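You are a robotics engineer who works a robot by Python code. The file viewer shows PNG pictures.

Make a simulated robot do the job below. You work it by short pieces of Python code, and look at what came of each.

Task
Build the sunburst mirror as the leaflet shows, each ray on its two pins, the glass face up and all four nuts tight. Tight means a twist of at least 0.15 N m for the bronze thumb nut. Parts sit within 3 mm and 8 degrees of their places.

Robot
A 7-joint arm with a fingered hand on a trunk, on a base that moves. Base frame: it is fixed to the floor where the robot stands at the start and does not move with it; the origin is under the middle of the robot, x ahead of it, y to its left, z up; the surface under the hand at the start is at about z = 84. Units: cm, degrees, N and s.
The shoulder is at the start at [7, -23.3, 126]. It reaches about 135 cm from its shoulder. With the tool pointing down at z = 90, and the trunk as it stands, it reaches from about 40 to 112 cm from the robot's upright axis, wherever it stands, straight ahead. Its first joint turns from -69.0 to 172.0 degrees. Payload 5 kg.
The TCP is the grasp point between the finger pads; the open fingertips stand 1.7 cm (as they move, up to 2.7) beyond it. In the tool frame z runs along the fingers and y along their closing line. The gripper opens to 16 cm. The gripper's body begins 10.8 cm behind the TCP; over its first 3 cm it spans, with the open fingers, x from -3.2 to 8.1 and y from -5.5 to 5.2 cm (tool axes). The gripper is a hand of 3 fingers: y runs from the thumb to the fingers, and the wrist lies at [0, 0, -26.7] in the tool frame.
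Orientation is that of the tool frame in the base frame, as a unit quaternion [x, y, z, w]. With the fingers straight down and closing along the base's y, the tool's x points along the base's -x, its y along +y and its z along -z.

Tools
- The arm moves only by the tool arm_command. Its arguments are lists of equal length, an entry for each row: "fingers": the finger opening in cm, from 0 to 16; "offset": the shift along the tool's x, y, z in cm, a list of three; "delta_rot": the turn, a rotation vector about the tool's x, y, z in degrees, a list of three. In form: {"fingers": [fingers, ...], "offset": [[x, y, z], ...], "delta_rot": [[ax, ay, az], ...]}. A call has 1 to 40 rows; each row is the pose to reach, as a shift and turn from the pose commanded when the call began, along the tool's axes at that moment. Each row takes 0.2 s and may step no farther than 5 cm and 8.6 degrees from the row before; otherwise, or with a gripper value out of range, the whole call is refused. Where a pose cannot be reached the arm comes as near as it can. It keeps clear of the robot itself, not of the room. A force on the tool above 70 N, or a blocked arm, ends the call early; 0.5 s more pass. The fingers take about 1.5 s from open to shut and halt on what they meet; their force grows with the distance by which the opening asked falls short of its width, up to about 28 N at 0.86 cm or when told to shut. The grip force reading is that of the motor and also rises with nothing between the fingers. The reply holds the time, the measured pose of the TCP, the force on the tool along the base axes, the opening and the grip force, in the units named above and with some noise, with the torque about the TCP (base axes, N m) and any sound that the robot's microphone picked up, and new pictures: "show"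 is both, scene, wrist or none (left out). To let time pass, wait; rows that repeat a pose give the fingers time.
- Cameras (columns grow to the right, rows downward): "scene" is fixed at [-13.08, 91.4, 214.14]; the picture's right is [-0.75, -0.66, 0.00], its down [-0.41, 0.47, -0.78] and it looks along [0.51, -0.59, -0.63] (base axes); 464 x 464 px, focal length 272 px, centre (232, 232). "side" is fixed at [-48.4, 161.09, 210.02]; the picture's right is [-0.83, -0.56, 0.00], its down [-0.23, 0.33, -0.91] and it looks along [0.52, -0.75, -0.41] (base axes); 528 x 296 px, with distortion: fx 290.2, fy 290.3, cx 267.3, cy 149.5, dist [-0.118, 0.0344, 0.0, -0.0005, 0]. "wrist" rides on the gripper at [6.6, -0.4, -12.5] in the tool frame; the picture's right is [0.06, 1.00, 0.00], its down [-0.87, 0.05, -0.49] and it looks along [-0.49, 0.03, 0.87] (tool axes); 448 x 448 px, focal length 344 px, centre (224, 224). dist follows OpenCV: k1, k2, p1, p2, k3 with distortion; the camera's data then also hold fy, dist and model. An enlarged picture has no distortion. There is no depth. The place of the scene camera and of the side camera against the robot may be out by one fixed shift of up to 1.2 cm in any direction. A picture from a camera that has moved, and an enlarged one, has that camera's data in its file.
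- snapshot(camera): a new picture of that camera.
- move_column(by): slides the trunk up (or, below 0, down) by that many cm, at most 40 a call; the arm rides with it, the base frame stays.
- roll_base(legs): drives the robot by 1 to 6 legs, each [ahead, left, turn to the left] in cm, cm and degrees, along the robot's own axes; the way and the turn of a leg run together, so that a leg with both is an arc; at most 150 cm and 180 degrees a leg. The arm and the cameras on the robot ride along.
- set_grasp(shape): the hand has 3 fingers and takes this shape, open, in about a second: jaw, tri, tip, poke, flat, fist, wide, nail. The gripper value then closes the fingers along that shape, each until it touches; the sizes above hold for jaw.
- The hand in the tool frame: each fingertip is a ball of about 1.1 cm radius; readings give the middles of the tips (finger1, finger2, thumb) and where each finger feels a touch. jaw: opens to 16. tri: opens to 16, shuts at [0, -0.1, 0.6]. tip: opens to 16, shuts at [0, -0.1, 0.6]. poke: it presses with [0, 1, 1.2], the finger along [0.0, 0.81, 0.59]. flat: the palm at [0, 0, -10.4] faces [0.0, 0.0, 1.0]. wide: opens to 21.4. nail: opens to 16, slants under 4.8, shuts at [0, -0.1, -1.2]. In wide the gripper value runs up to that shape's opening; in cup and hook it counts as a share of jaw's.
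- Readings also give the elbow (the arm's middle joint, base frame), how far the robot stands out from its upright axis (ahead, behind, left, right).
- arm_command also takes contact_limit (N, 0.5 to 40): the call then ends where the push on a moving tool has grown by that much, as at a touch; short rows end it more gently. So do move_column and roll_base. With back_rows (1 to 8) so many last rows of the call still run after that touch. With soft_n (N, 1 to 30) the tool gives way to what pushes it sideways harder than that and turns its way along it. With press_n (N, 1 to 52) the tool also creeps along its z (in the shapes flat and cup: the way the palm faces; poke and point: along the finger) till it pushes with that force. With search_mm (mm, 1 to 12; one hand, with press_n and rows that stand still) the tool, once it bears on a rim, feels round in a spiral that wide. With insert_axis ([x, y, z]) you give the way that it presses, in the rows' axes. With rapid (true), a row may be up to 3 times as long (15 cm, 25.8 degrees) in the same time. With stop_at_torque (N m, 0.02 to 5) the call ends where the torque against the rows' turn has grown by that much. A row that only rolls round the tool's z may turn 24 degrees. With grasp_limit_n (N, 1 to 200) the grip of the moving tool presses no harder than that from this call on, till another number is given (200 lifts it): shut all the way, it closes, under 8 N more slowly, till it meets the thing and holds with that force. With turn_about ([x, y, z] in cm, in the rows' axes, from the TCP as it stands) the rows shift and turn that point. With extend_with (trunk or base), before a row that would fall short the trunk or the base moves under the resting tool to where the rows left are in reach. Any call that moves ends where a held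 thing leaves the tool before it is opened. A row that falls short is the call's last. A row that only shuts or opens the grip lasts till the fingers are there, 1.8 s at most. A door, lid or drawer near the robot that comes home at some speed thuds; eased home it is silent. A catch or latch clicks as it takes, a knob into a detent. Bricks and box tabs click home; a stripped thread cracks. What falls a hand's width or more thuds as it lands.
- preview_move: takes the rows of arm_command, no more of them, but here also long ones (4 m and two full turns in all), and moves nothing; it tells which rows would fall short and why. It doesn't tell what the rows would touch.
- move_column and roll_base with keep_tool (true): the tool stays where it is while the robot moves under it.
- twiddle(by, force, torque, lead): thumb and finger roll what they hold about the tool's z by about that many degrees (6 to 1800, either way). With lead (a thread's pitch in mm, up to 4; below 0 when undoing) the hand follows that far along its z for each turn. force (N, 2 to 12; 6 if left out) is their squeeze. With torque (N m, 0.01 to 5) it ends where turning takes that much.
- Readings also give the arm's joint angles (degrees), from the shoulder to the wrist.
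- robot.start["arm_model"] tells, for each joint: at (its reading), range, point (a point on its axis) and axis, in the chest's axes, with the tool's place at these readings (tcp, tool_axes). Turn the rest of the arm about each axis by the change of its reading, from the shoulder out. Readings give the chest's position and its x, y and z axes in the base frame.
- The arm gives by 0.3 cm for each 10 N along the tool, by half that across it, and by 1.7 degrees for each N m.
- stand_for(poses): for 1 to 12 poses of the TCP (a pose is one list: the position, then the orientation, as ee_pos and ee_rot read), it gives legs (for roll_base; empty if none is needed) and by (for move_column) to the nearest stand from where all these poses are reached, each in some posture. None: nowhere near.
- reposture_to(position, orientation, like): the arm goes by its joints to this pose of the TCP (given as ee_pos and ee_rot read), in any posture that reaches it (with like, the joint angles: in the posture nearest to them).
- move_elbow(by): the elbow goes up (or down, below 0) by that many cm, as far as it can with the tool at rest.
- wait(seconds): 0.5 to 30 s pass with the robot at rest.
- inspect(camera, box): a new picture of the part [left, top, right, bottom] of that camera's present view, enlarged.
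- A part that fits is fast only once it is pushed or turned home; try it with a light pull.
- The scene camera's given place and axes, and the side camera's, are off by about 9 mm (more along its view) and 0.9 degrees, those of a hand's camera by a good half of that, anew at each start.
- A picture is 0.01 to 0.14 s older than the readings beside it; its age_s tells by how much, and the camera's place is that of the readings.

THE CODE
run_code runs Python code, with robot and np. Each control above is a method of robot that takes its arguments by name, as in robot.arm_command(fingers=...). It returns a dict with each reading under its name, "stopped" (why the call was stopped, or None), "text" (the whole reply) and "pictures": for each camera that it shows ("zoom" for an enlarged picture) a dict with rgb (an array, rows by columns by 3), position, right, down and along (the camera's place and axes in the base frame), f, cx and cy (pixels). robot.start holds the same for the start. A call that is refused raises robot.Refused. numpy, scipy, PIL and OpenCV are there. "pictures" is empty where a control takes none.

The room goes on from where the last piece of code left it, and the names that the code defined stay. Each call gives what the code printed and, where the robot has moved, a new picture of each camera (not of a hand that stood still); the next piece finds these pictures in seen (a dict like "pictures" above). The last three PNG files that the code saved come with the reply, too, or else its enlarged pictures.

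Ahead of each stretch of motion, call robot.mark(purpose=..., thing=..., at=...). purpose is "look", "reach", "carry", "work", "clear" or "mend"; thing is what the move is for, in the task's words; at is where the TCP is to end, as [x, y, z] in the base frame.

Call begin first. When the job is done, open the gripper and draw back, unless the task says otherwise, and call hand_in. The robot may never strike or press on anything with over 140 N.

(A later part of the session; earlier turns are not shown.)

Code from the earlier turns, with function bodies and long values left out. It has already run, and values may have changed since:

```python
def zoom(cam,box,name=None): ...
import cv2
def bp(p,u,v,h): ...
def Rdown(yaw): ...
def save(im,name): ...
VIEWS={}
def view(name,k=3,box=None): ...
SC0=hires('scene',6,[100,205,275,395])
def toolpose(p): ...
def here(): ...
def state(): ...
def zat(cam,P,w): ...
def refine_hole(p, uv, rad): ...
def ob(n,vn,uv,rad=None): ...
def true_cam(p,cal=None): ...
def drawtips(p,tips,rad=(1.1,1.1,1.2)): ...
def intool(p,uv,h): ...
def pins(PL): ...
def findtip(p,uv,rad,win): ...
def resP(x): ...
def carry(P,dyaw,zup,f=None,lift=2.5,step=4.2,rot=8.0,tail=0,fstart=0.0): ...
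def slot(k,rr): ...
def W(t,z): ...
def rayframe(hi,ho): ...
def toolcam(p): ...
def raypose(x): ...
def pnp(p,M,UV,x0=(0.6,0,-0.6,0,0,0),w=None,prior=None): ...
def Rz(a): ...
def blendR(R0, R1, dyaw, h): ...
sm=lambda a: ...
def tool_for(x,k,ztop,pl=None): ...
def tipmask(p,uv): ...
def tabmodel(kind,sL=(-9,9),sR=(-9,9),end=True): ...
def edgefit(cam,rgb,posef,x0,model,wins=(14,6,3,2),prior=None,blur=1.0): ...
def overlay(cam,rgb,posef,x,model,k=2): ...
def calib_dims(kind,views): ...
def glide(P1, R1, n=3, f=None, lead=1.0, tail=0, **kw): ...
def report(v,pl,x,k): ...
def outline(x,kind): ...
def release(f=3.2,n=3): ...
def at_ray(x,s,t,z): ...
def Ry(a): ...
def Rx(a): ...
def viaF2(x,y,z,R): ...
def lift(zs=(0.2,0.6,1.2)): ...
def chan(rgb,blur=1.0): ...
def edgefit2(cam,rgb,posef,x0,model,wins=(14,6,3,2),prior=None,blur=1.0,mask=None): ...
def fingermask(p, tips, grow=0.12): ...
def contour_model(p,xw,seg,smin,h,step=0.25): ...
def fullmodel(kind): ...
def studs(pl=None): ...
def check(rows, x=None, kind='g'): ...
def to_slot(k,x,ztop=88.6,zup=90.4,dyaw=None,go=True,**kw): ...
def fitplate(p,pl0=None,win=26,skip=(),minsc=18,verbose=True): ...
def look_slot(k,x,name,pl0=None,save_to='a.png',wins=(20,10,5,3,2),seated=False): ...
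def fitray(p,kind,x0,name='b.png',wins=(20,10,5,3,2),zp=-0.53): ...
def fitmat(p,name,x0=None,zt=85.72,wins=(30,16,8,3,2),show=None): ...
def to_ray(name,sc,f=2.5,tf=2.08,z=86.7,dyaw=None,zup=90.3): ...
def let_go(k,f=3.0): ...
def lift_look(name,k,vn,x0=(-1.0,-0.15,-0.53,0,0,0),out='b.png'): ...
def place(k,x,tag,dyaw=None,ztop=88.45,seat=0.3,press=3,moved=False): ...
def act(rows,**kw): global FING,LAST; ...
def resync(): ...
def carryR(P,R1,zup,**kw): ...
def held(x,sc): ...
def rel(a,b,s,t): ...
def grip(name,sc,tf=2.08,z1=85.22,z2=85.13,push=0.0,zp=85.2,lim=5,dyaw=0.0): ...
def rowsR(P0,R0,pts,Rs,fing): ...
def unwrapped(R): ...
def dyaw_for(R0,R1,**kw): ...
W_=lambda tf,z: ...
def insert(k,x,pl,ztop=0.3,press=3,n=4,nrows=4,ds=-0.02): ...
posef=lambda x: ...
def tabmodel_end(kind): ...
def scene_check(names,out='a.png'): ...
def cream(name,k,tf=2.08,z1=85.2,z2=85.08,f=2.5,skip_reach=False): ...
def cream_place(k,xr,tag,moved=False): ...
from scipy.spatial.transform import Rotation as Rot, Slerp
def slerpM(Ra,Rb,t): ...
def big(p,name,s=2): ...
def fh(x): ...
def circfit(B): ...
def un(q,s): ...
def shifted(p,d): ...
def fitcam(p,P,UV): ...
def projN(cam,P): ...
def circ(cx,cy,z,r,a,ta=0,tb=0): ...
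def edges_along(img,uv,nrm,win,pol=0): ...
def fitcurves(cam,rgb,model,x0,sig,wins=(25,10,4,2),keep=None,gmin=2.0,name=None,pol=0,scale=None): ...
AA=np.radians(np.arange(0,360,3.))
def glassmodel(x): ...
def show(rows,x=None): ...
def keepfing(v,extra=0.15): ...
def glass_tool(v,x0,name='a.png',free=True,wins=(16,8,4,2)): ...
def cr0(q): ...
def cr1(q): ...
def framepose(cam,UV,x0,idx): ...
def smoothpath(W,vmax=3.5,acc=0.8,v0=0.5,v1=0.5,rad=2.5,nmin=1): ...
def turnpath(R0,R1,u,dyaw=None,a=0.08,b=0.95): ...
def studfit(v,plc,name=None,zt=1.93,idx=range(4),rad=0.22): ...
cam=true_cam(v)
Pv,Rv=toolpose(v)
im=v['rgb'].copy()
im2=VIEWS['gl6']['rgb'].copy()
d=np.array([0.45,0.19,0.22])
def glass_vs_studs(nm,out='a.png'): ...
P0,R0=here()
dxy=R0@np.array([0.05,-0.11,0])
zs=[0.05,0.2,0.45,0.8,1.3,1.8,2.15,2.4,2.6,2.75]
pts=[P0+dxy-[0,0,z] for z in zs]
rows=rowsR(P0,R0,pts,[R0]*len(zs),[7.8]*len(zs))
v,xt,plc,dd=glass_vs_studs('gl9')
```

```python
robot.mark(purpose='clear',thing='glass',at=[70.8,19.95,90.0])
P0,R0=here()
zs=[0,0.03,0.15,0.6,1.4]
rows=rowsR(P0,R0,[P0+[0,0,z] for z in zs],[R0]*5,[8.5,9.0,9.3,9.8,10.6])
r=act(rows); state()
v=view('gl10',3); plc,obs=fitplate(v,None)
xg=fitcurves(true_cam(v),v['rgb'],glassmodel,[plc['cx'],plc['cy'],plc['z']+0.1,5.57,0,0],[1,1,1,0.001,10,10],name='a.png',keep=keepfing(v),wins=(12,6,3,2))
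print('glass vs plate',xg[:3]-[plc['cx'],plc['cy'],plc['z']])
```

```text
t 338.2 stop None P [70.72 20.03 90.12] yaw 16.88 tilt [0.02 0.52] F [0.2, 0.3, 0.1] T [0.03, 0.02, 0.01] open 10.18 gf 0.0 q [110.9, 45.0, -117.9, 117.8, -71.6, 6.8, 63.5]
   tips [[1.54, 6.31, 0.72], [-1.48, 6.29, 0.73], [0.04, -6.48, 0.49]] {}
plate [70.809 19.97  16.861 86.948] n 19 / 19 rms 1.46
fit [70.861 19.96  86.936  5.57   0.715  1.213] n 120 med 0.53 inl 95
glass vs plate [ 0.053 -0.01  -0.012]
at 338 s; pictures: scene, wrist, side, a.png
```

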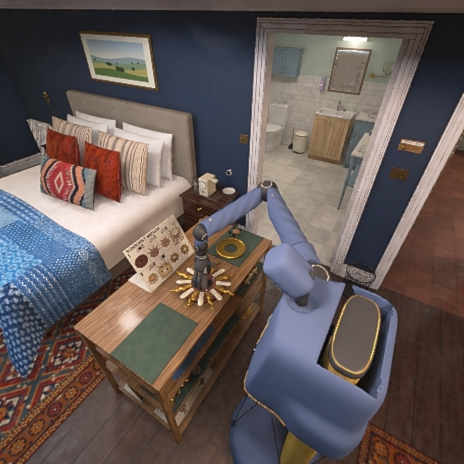

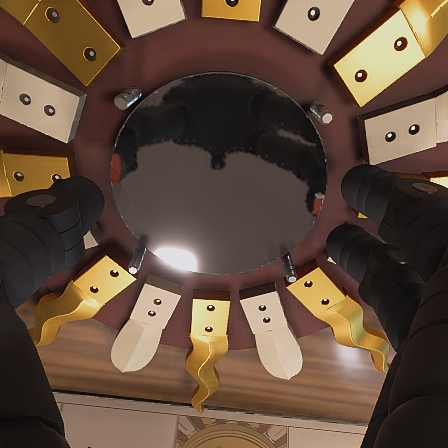

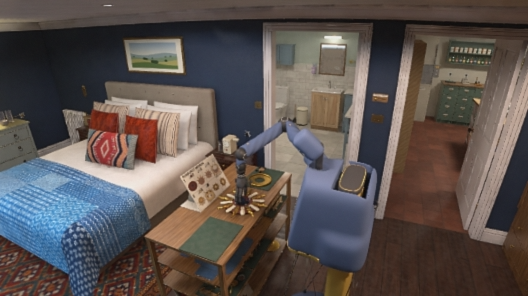

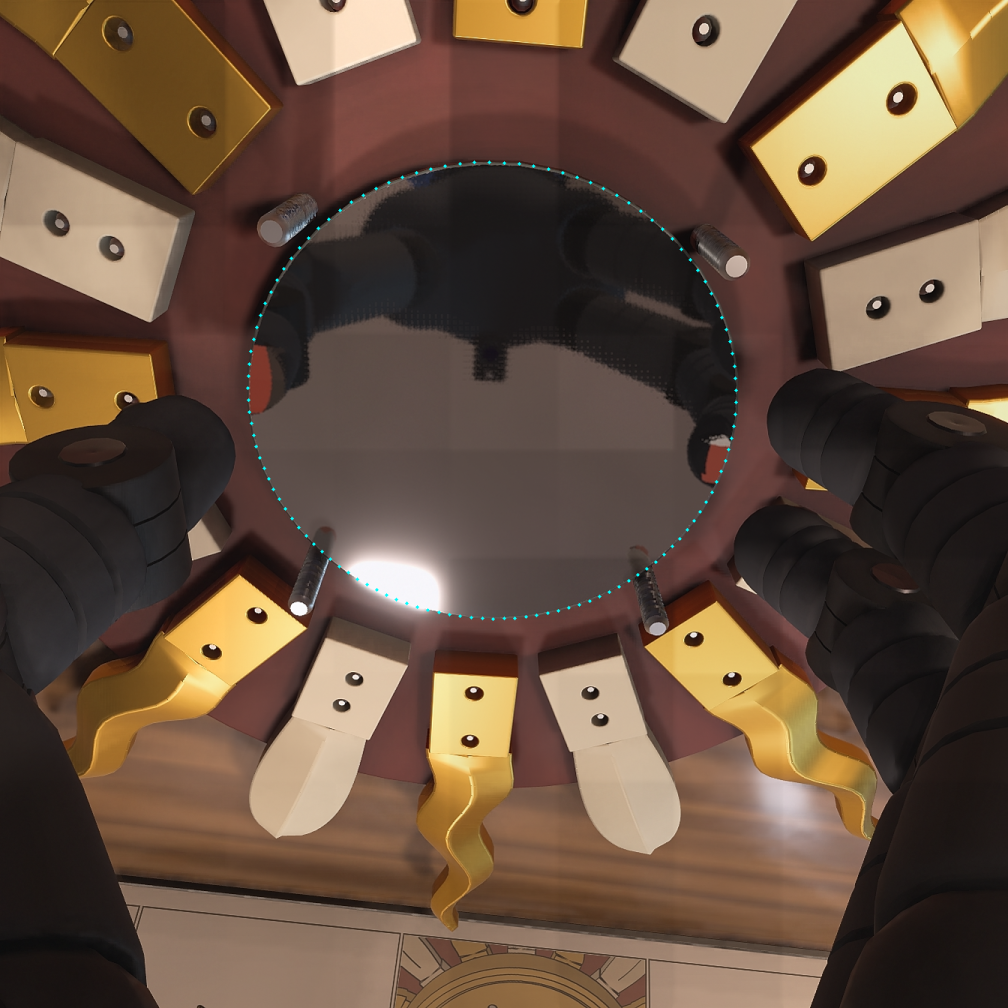

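```python
P0,R0=here()
goal=np.array([79.77,-15.15,89.8])
pts,u=smoothpath([P0,P0+[0,0,2.3],np.r_[P0[:2]+(goal[:2]-P0[:2])*0.5,92.2],goal],vmax=4.6,acc=1.3,v0=1.0,v1=0.8,rad=1.0)
R1=Rdown(54.4).as_matrix(); Rs=turnpath(R0,R1,u,a=0.05)
ff=[float(round(a,2)) for a in np.interp(np.arange(len(pts)),[0,7],[11.0,16])]
rows=rowsR(P0,R0,list(pts),Rs,ff); show(rows)
robot.mark(purpose='reach',thing='gold frame',at=[79.77,-15.15,85.1])
r=act(rows); state()
r=robot.set_grasp(shape='wide'); LAST=r; FING=21.4; state(); print(r['text'][:400])
v=view('fr1',3); save(cv2.resize(v['rgb'],(1008,1008),interpolation=cv2.INTER_AREA),'a.png')
p=zat('side',np.array(LAST['ee_pos'])+np.array([0,0,3]),56); big(p,'b.png',2)
p=zoom('scene',[170,255,240,325]); big(p,'c.png',2.2)
```

```text
[70.73 20.03 91.06] 16.9 11.0
[71.05 18.76 92.37] 18.2 11.71
[71.89 15.49 92.36] 21.8 12.43
[72.97 11.31 92.31] 26.5 13.14
[74.04  7.13 92.26] 31.2 13.86
[75.12  2.96 92.19] 35.9 14.57
[76.18 -1.19 91.7 ] 40.6 15.29
[77.25 -5.34 91.14] 45.3 16.0
[78.31 -9.48 90.57] 50.0 16.0
[ 79.1  -12.54  90.16] 53.5 16.0
[ 79.58 -14.43  89.9 ] 54.4 16.0
[ 79.77 -15.15  89.8 ] 54.4 16.0
t 341.0 stop None P [ 79.61 -15.18  89.73] yaw 54.27 tilt [0.   0.08] F [-0.5, 0.0, -1.0] T [-0.02, 0.0, 0.0] open 15.88 gf 0.1 q [119.1, 66.9, -129.4, 97.4, -76.4, 9.1, -16.5]
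   tips [[1.41, 9.12, 0.63], [-1.47, 9.08, 0.62], [-0.02, -9.14, 0.5]] {}
t 341.9 stop None P [ 79.66 -15.18  89.73] yaw 54.25 tilt [0.02 0.05] F [0.0, -0.3, 0.8] T [-0.05, 0.03, -0.01] open 21.18 gf 0.1 q [119.1, 66.8, -129.4, 97.4, -76.4, 9.0, -16.5]
   tips [[1.43, 11.77, -1.05], [-1.53, 11.73, -1.11], [-0.01, -11.93, -1.51]] {}
t: 341.9
ee_pos: [79.61, -15.17, 89.65]
ee_rot: [-0.456, 0.89, 0.001, 0.0]
ft_force: [0.0, -0.3, 0.8]
wrist_torque: [-0.05, 0.03, -0.01]
opening: 21.18
grasp_force: 0.1
shape: wide
fingertips: [[1.43, 11.77, -1.05], [-1.53, 11.73, -1.11], [-0.01, -11.93, -1.51]]
joint angles: [119.1, 66.8, -129.4, 97.4, -76.4, 9.0, -16.5]
elbow: [42.53, -34.39, 135.86]
trunk travel left (down, up): [-64.8, 29.2]
r
at 342 s; pictures: scene, wrist, side, a.png, b.png, c.png
```

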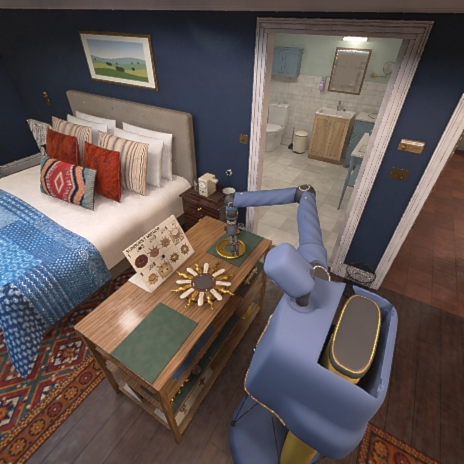

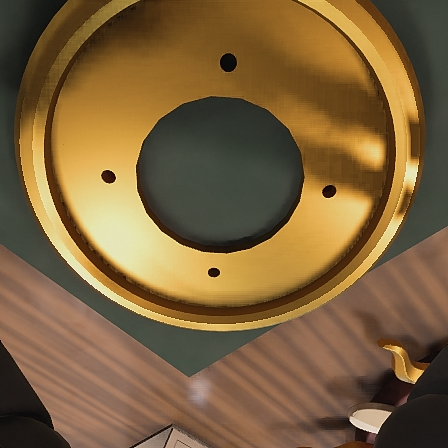

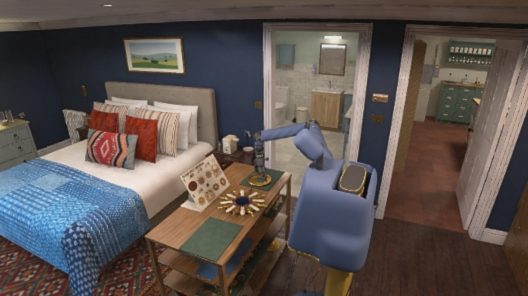

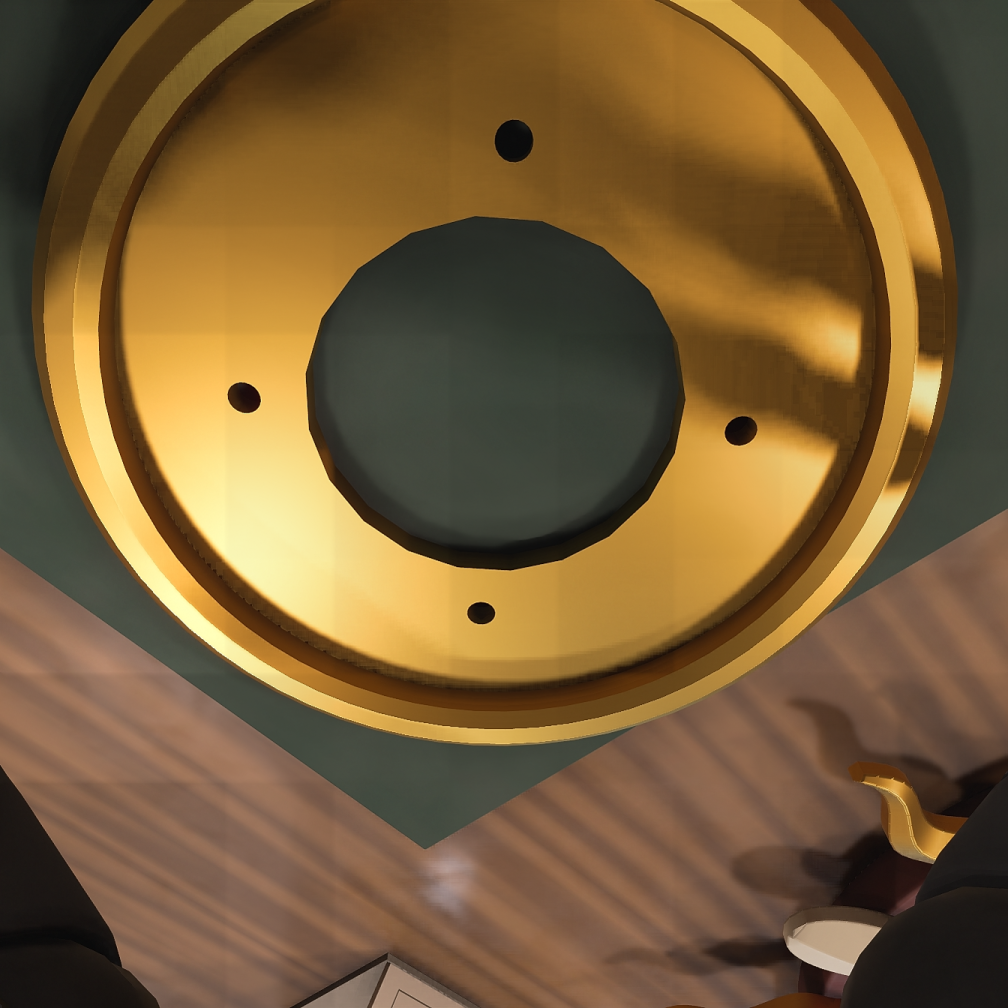

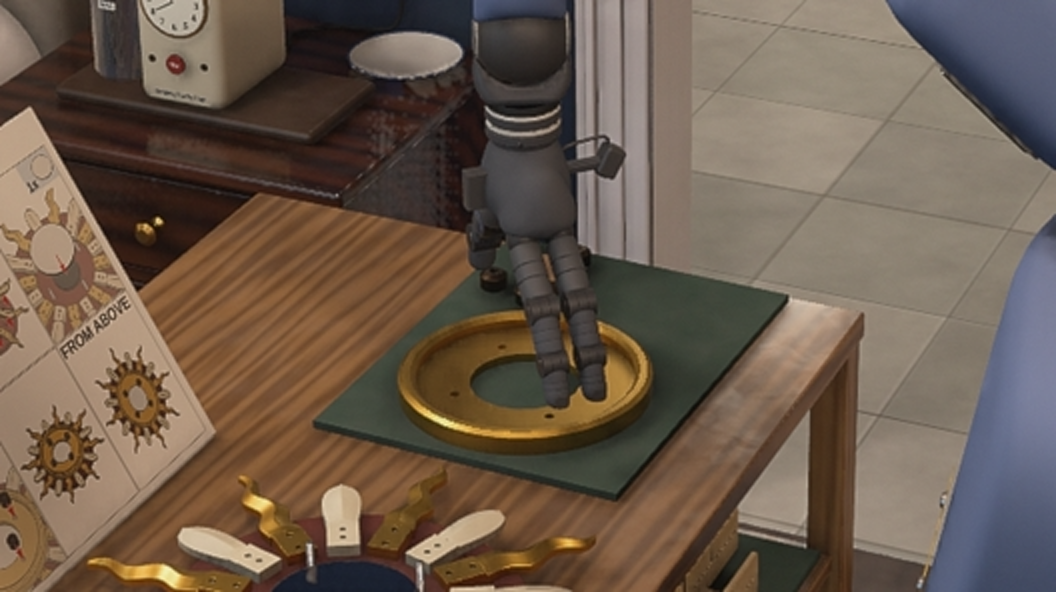

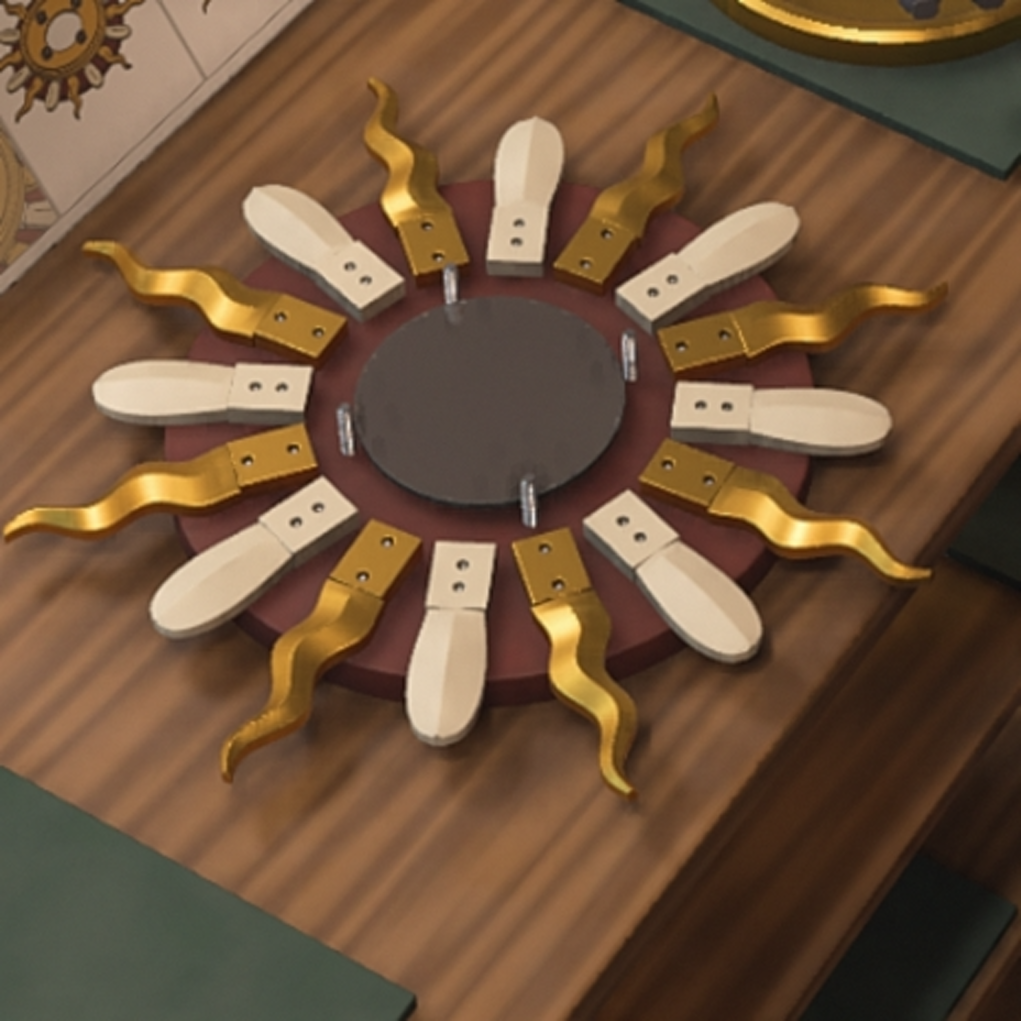

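```python
def frameR(x):  # x: cx,cy,z(floor top),ph,ta,tb in the tool frame
    return Rot.from_rotvec(np.radians([x[5],-x[4],0])).as_matrix()@Rot.from_euler('z',x[3],degrees=True).as_matrix()
HB=np.array([[6,0,0],[0,6,0],[-6,0,0],[0,-6,0.]])
A2=np.radians(np.arange(0,360,12.))
def holesmodel(x,rh=0.38):
    Rf=frameR(x); P=[];Q=[]
    for h in HB:
        P.append(h+np.stack([rh*np.cos(A2),rh*np.sin(A2),0*A2],1)); Q.append(h+np.stack([rh*np.cos(A2+.02),rh*np.sin(A2+.02),0*A2],1))
    return np.concatenate(P)@Rf.T+x[:3],np.concatenate(Q)@Rf.T+x[:3]
def frame_tool(v,x0,name='a.png',wins=(14,6,3,2),sig=(2,2,2,5,5,5)):
    return fitcurves(toolcam(v),v['rgb'],lambda x:holesmodel(x,x[6]),list(x0[:6])+[0.38],list(sig)+[0.05],wins=wins,name=name)
xf=frame_tool(v,[0,0,4.1,0,0,0])
Pv,Rv=toolpose(v); print('frame centre base',Pv+Rv@xf[:3],'normal',Rv@frameR(xf)[:,2])
tc=toolcam(v)
s=1344/1008
for q in [(33,320),(958,310),(500,745),(40,380),(950,390)]:
    for dz in (0.75,):
        P=bp(tc,q[0]*s,q[1]*s,xf[2]-dz); print(q,P.round(2),np.hypot(*(P[:2]-xf[:2])).round(2))
```

```text
fit [-0.199 -0.064  4.026 -0.124  0.321  0.049  0.388] n 120 med 0.1 inl 120
frame centre base [ 79.826 -15.049  85.708] normal [ 0.004  0.005 -1.   ]
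(33, 320) [  1.58 -10.21   3.28] 10.3
(958, 310) [3.28 9.66 3.28] 10.33
(500, 745) [-10.55   0.8    3.28] 10.39
(40, 380) [  0.19 -10.37   3.28] 10.32
(950, 390) [ 1.49 10.15  3.28] 10.35
at 342 s; pictures: a.png
```

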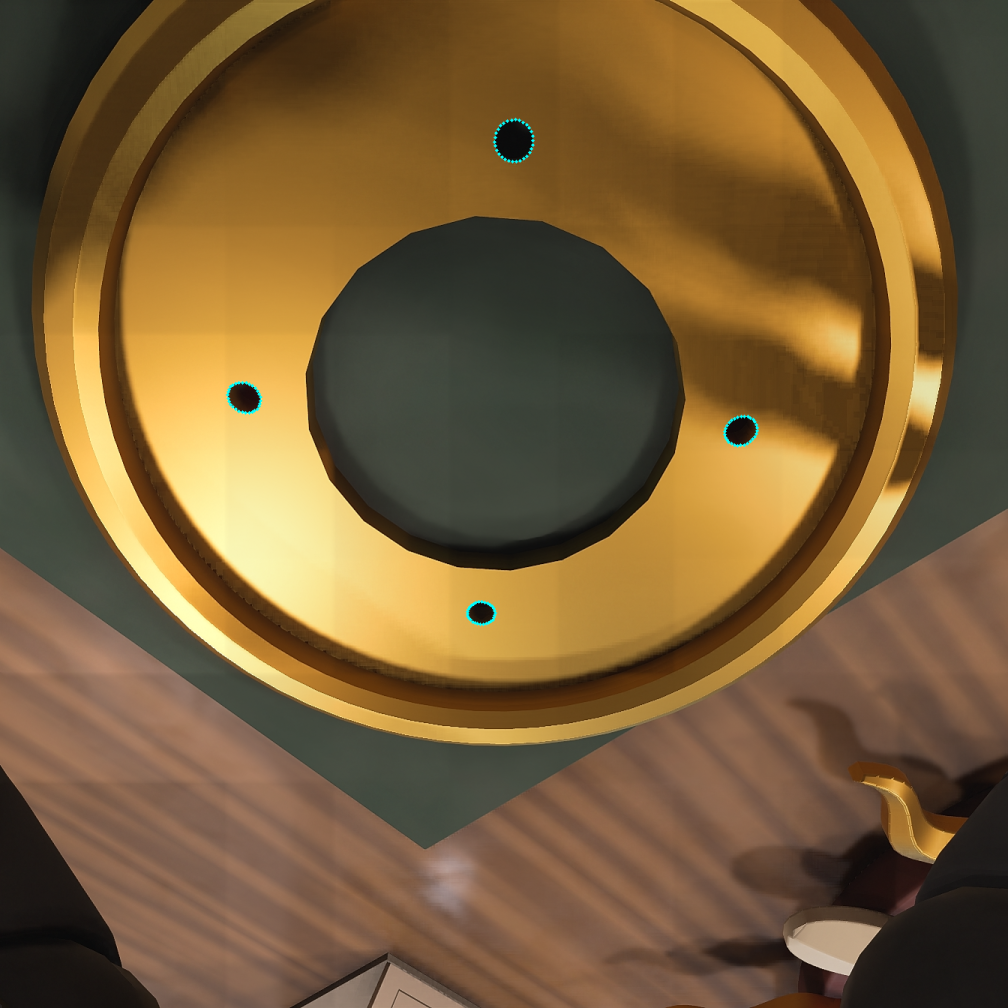

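```python
P0,R0=here()
d=R0@np.array([-0.2,-0.064-0.12,0]); d[2]=0
R1=R0@Rot.from_euler('x',-0.7,degrees=True).as_matrix()
zs=[0.9,2.0,2.8,3.3,3.8,4.2,4.45]
pts=[P0+d-[0,0,z] for z in zs]
rows=rowsR(P0,R0,pts,[R1]*len(zs),[21.4]*len(zs))
r=act(rows,contact_limit=6); state()
if not r['stopped']:
    r=act(dict(fingers=[20.6,19.8,19.0,19.0],offset=[[0,0,0]]*4,delta_rot=[[0,0,0]]*4),grasp_limit_n=16); state()
v=view('fr2',3); xf=frame_tool(v,[0,0.1,-0.4,0,0,0])
p=zat('side',np.array(LAST['ee_pos'])+np.array([0,0,3]),50); big(p,'b.png',2)
```

```text
t 344.3 stop None P [ 79.76 -15.    85.22] yaw 54.32 tilt [-0.91  0.19] F [0.0, 0.6, 0.2] T [-0.01, 0.04, 0.02] open 21.27 gf 0.1 q [114.5, 65.9, -129.8, 95.9, -72.5, 8.2, -16.5]
   tips [[1.43, 11.77, -1.05], [-1.53, 11.73, -1.11], [-0.01, -11.93, -1.51]] {}
t 345.6 stop None P [ 79.8  -15.07  85.37] yaw 54.35 tilt [-0.67  0.1 ] F [-0.2, 0.6, 1.7] T [-0.02, -0.09, 0.03] open 20.73 gf 16.5 q [114.6, 65.9, -129.8, 96.0, -72.5, 8.0, -16.5]
   tips [[1.42, 11.21, -0.84], [-1.45, 11.18, -0.78], [-0.06, -11.4, -1.02]] {'mean force': [0.07, -0.06, 0.62], 'touch': [[1.41, 10.21, -1.34], [-1.44, 10.15, -1.31], [0.02, -10.31, -1.53]]}
fit [ 0.036  0.038 -0.366 -0.118  0.673  0.546  0.39 ] n 120 med 0.11 inl 120
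at 346 s; pictures: scene, wrist, side, a.png, b.png
```

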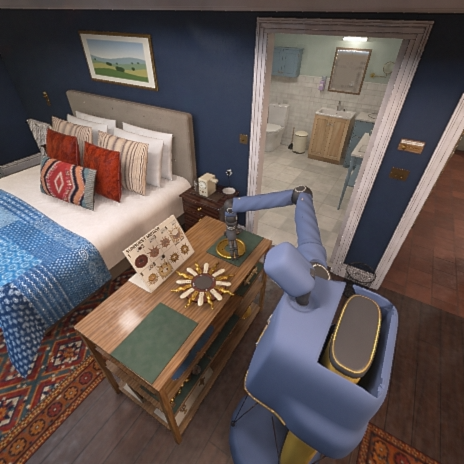

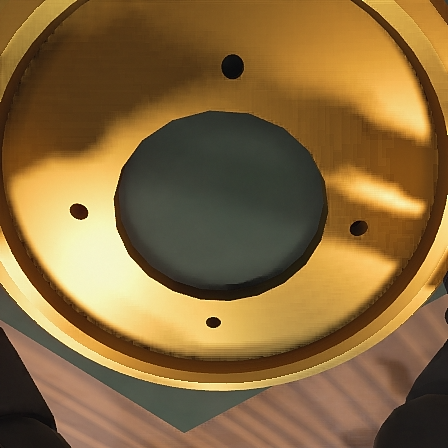

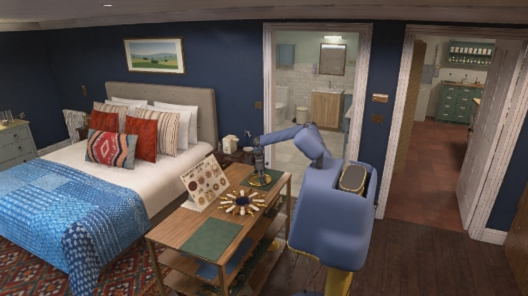

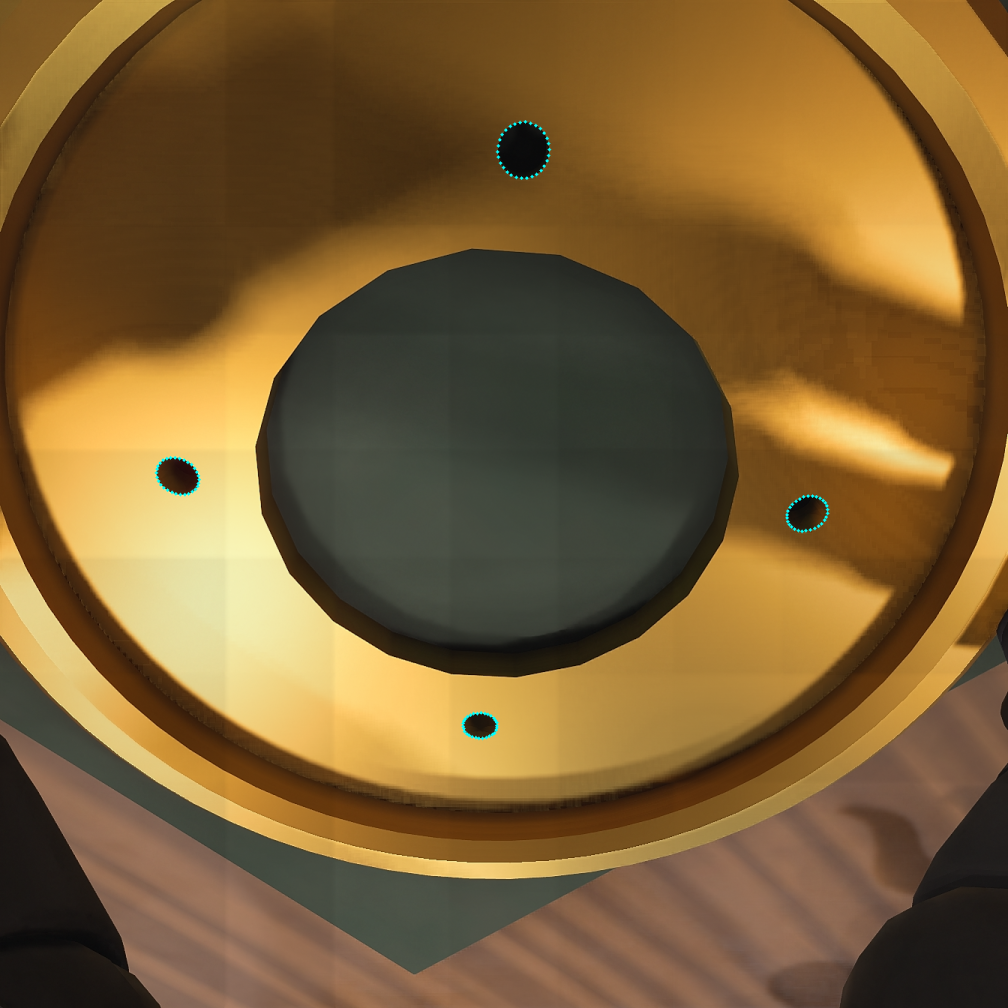

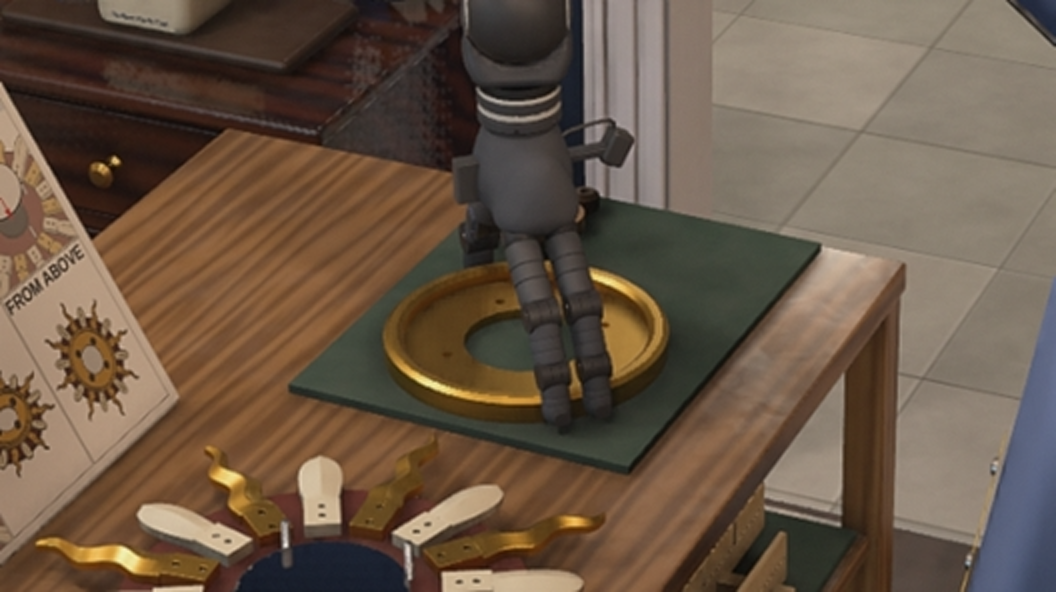

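```python
robot.mark(purpose='carry',thing='gold frame',at=[70.86,19.93,87.6])
P0,R0=here()
rows=rowsR(P0,R0,[P0+[0,0,z] for z in (0.2,0.6,1.2)],[R0]*3,[19.0]*3)
r=act(rows); state()
v=view('fr3',3); xf=frame_tool(v,xf)
```

```text
t 346.7 stop None P [ 79.85 -15.3   86.83] yaw 54.34 tilt [-1.53  0.77] F [2.0, -0.4, 6.4] T [0.47, 0.73, 0.04] open 19.83 gf 15.6 q [115.4, 65.9, -129.2, 95.3, -74.1, 9.7, -17.2]
   tips [[1.46, 10.67, -0.55], [-1.49, 10.74, -0.51], [0.04, -10.49, -0.45]] {'touch': [[1.55, 10.54, 0.38], [-1.43, 10.59, 0.42], [0.07, -9.4, -0.89]]}
fit [ 0.338 -0.03  -0.919  0.172 -0.178  2.287  0.377] n 30 med 0.74 inl 18
at 347 s; pictures: scene, wrist, side, a.png
```

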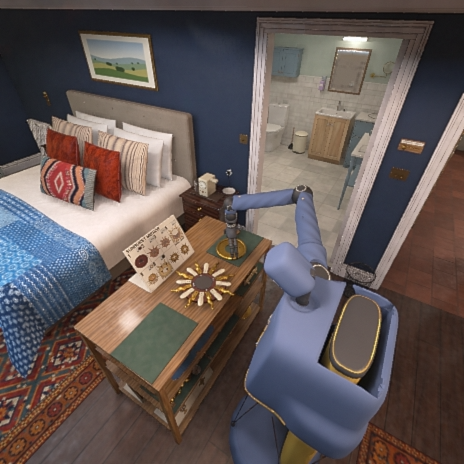

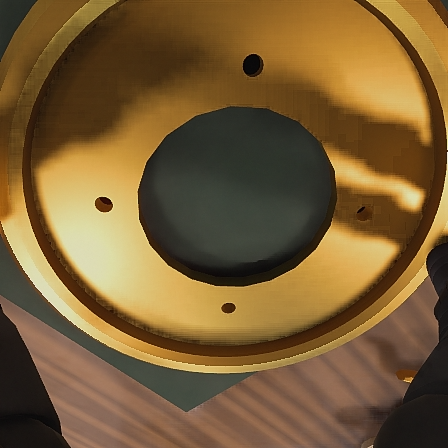

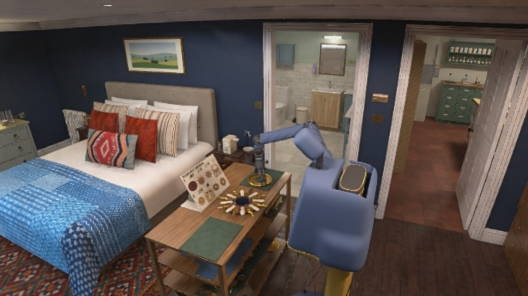

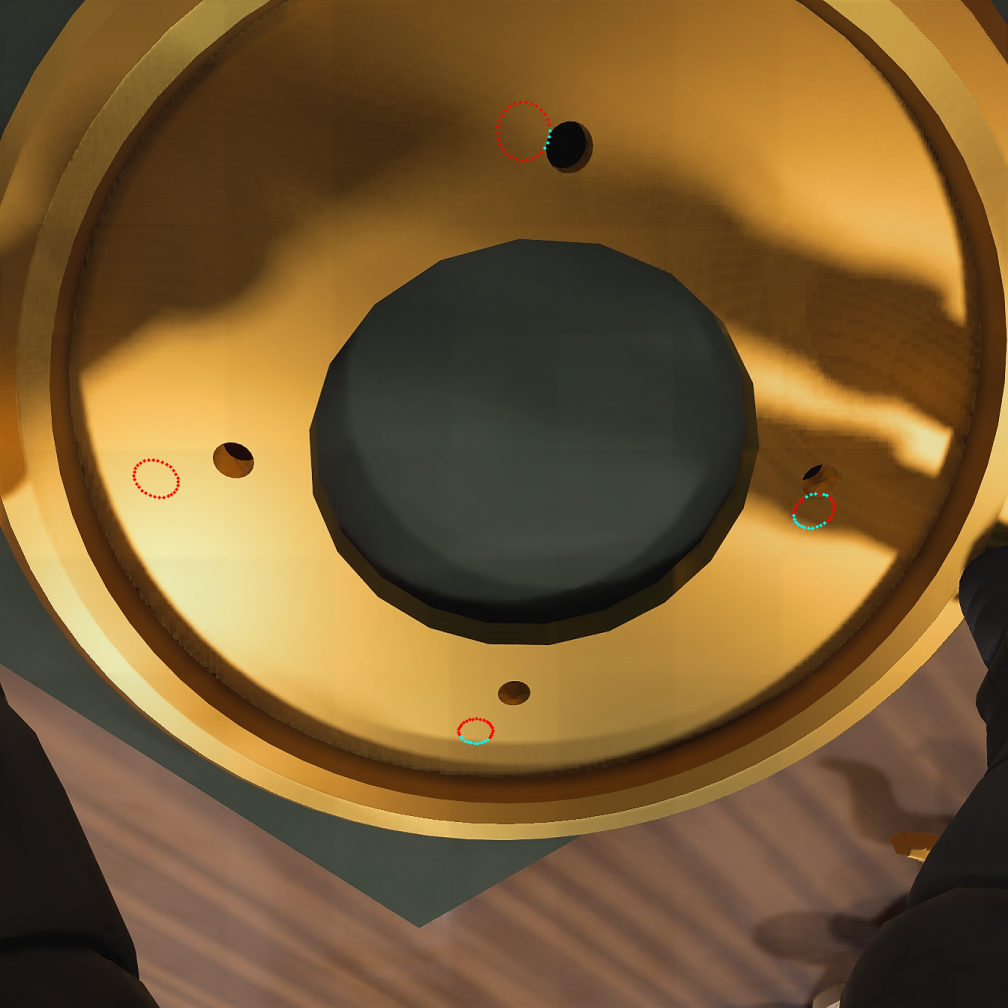

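```python
xf3=frame_tool(v,[0.1,0.85,0.55,0,0.5,3.5],name=None,wins=(30,14,6,3,2))
Pv,Rv=toolpose(v); print('frame centre',Pv+Rv@xf3[:3],'normal',Rv@frameR(xf3)[:,2]); print(LAST['text'][:200])
def onplane(tc,uv,x):
    d=np.array(tc['along'])+(uv[0]-tc['cx'])/tc['f']*np.array(tc['right'])+(uv[1]-tc['cy'])/tc['f']*np.array(tc['down']); o=np.array(tc['position'])
    return o+d*(x-o[0])/d[0]
s=1344/1008
for nm,f1,f2,th in (('gl6',(908,416),(850,570),(155,458)),('gl3',(938,419),(878,575),(110,458)),('gl1',(992,427),(930,580),(33,447))):
    vv=VIEWS[nm]; tc=toolcam(vv); print(nm,np.array(vv['tips']).round(2).tolist())
    for hw in (1.1,1.3):
        print('  ',hw,onplane(tc,np.array(f1)*s,1.5+hw).round(2),onplane(tc,np.array(f2)*s,-1.5+hw).round(2),onplane(tc,np.array(th)*s,hw+0.1).round(2))
p=zat('scene',np.array(LAST['ee_pos'])+np.array([0,0,5]),60); big(p,'b.png',2.2)
print(type(SC0),SC0['rgb'].shape if isinstance(SC0,dict) else '')
p=zat('side',np.array(LAST['ee_pos'])+np.array([0,0,3]),50); big(p,'a.png',2)
```

```text
fit [ 0.036  0.821  0.75  -0.103  0.732  3.816  0.39 ] n 120 med 0.08 inl 119
frame centre [ 79.143 -14.844  86.1  ] normal [ 0.035 -0.015 -0.999]
t: 346.7
ee_pos: [79.77, -15.06, 86.76]
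ee_rot: [-0.457, 0.889, 0.011, -0.009]
ft_force: [2.0, -0.4, 6.4]
wrist_torque: [0.47, 0.73, 0.04]
opening: 19.83
grasp_force: 15.6
shape: wide
fingertips: [[1.
gl6 [[1.47, 5.3, 0.6], [-1.55, 5.3, 0.65], [-0.05, -4.96, 0.48]]
   1.1 [ 2.6   6.68 -1.36] [-0.4   6.55 -1.52] [ 1.2  -5.6  -1.97]
   1.3 [ 2.8   6.38 -1.88] [-0.2   6.37 -1.82] [ 1.4  -5.42 -2.34]
gl3 [[1.55, 5.79, 0.62], [-1.55, 5.81, 0.56], [0.01, -5.87, 0.47]]
   1.1 [ 2.6   7.17 -1.4 ] [-0.4   7.03 -1.62] [ 1.2  -6.28 -2.07]
   1.3 [ 2.8   6.85 -1.91] [-0.2   6.83 -1.93] [ 1.4  -6.08 -2.44]
gl1 [[1.58, 7.27, 0.64], [-1.52, 7.34, 0.6], [0.03, -7.51, 0.44]]
   1.1 [ 2.6   7.98 -1.59] [-0.4   7.96 -1.68] [ 1.2  -7.6  -1.87]
   1.3 [ 2.8   7.62 -2.09] [-0.2   7.75 -1.98] [ 1.4  -7.36 -2.24]
<class 'dict'> (1140, 1050, 3)
at 347 s; pictures: b.png, a.png
```

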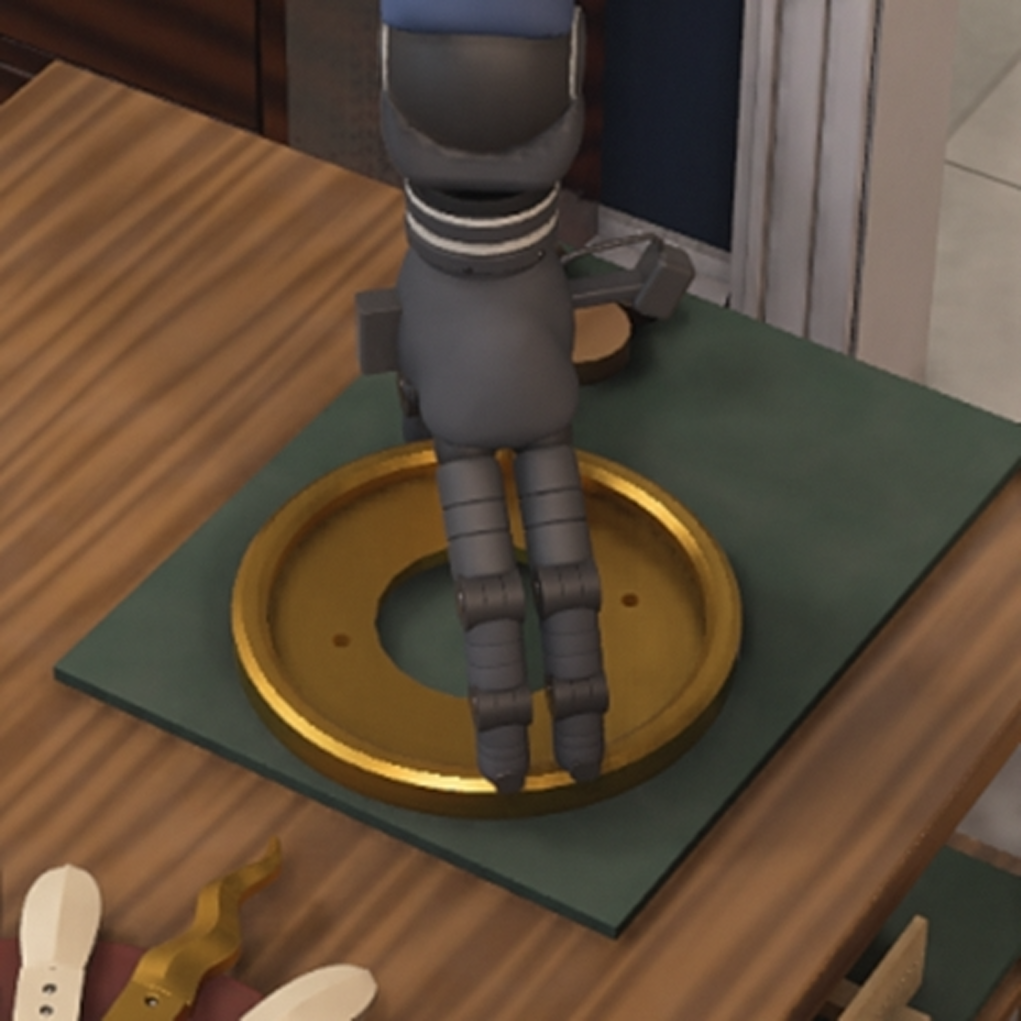

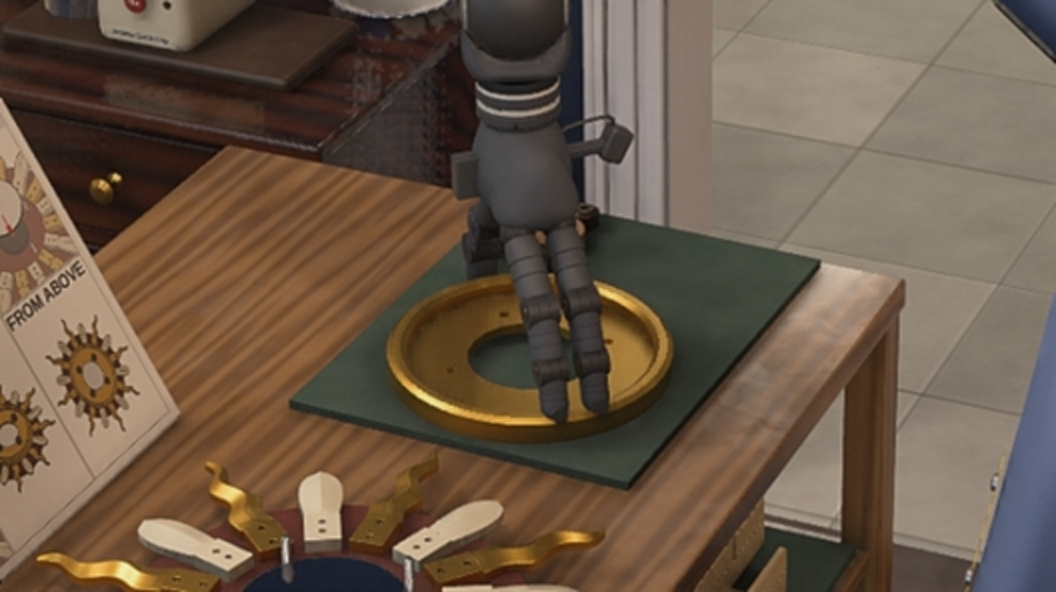

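```python
robot.mark(purpose='mend',thing='gold frame',at=[79.8,-15.1,86.8])
r=robot.wait(seconds=1.0); LAST=r; state(); print(r['text'])
v=view('fr4',3); xf4=frame_tool(v,xf3,name=None,wins=(14,6,3,2))
z=zoom('wrist',[348,200,448,320]); big(z,'a.png',2)
p=zat('scene',np.array([71.5,-9,87.5]),16); big(p,'b.png',2)
```

```text
t 347.7 stop None P [ 79.95 -15.15  86.82] yaw 54.18 tilt [-2.19  1.26] F [4.2, -3.0, 9.5] T [0.66, 0.92, 0.01] open 19.26 gf 11.4 q [115.3, 65.6, -129.2, 94.5, -74.4, 10.9, -17.8]
   tips [[1.51, 10.0, -0.07], [-1.54, 9.95, -0.08], [0.01, -9.89, -0.09]] {'mean force': [2.64, -1.98, 8.04], 'touch': [[1.59, 10.42, 0.64], [-1.6, 10.42, 0.7], [0.04, -8.95, -0.36]]}
t: 347.7
ee_pos: [79.93, -15.16, 86.93]
ee_rot: [-0.457, 0.889, 0.018, -0.012]
ft_force: [4.2, -3.0, 9.5]
mean force: [2.64, -1.98, 8.04]
wrist_torque: [0.66, 0.92, 0.01]
opening: 19.26
grasp_force: 11.4
shape: wide
fingertips: [[1.51, 10.0, -0.07], [-1.54, 9.95, -0.08], [0.01, -9.89, -0.09]]
touch: [[1.59, 10.42, 0.64], [-1.6, 10.42, 0.7], [0.04, -8.95, -0.36]]
joint angles: [115.3, 65.6, -129.2, 94.5, -74.4, 10.9, -17.8]
elbow: [43.67, -33.5, 134.75]
trunk travel left (down, up): [-64.8, 29.2]
robot x, y, heading: [0.34, 32.71, 9.9]
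stands out: [79.3, 28.0, 28.0, 83.2]
chest position: [0.69, 32.43, 125.87]
chest axes: [[0.9849, 0.1732, -0.0035], [-0.1732, 0.9849, 0.0058], [0.0044, -0.0051, 1.0]]
fit [-0.166  0.776  0.895 -0.802  1.694  2.349  0.379] n 25 med 0.66 inl 16
at 348 s; pictures: scene, wrist, side, a.png, b.png
```

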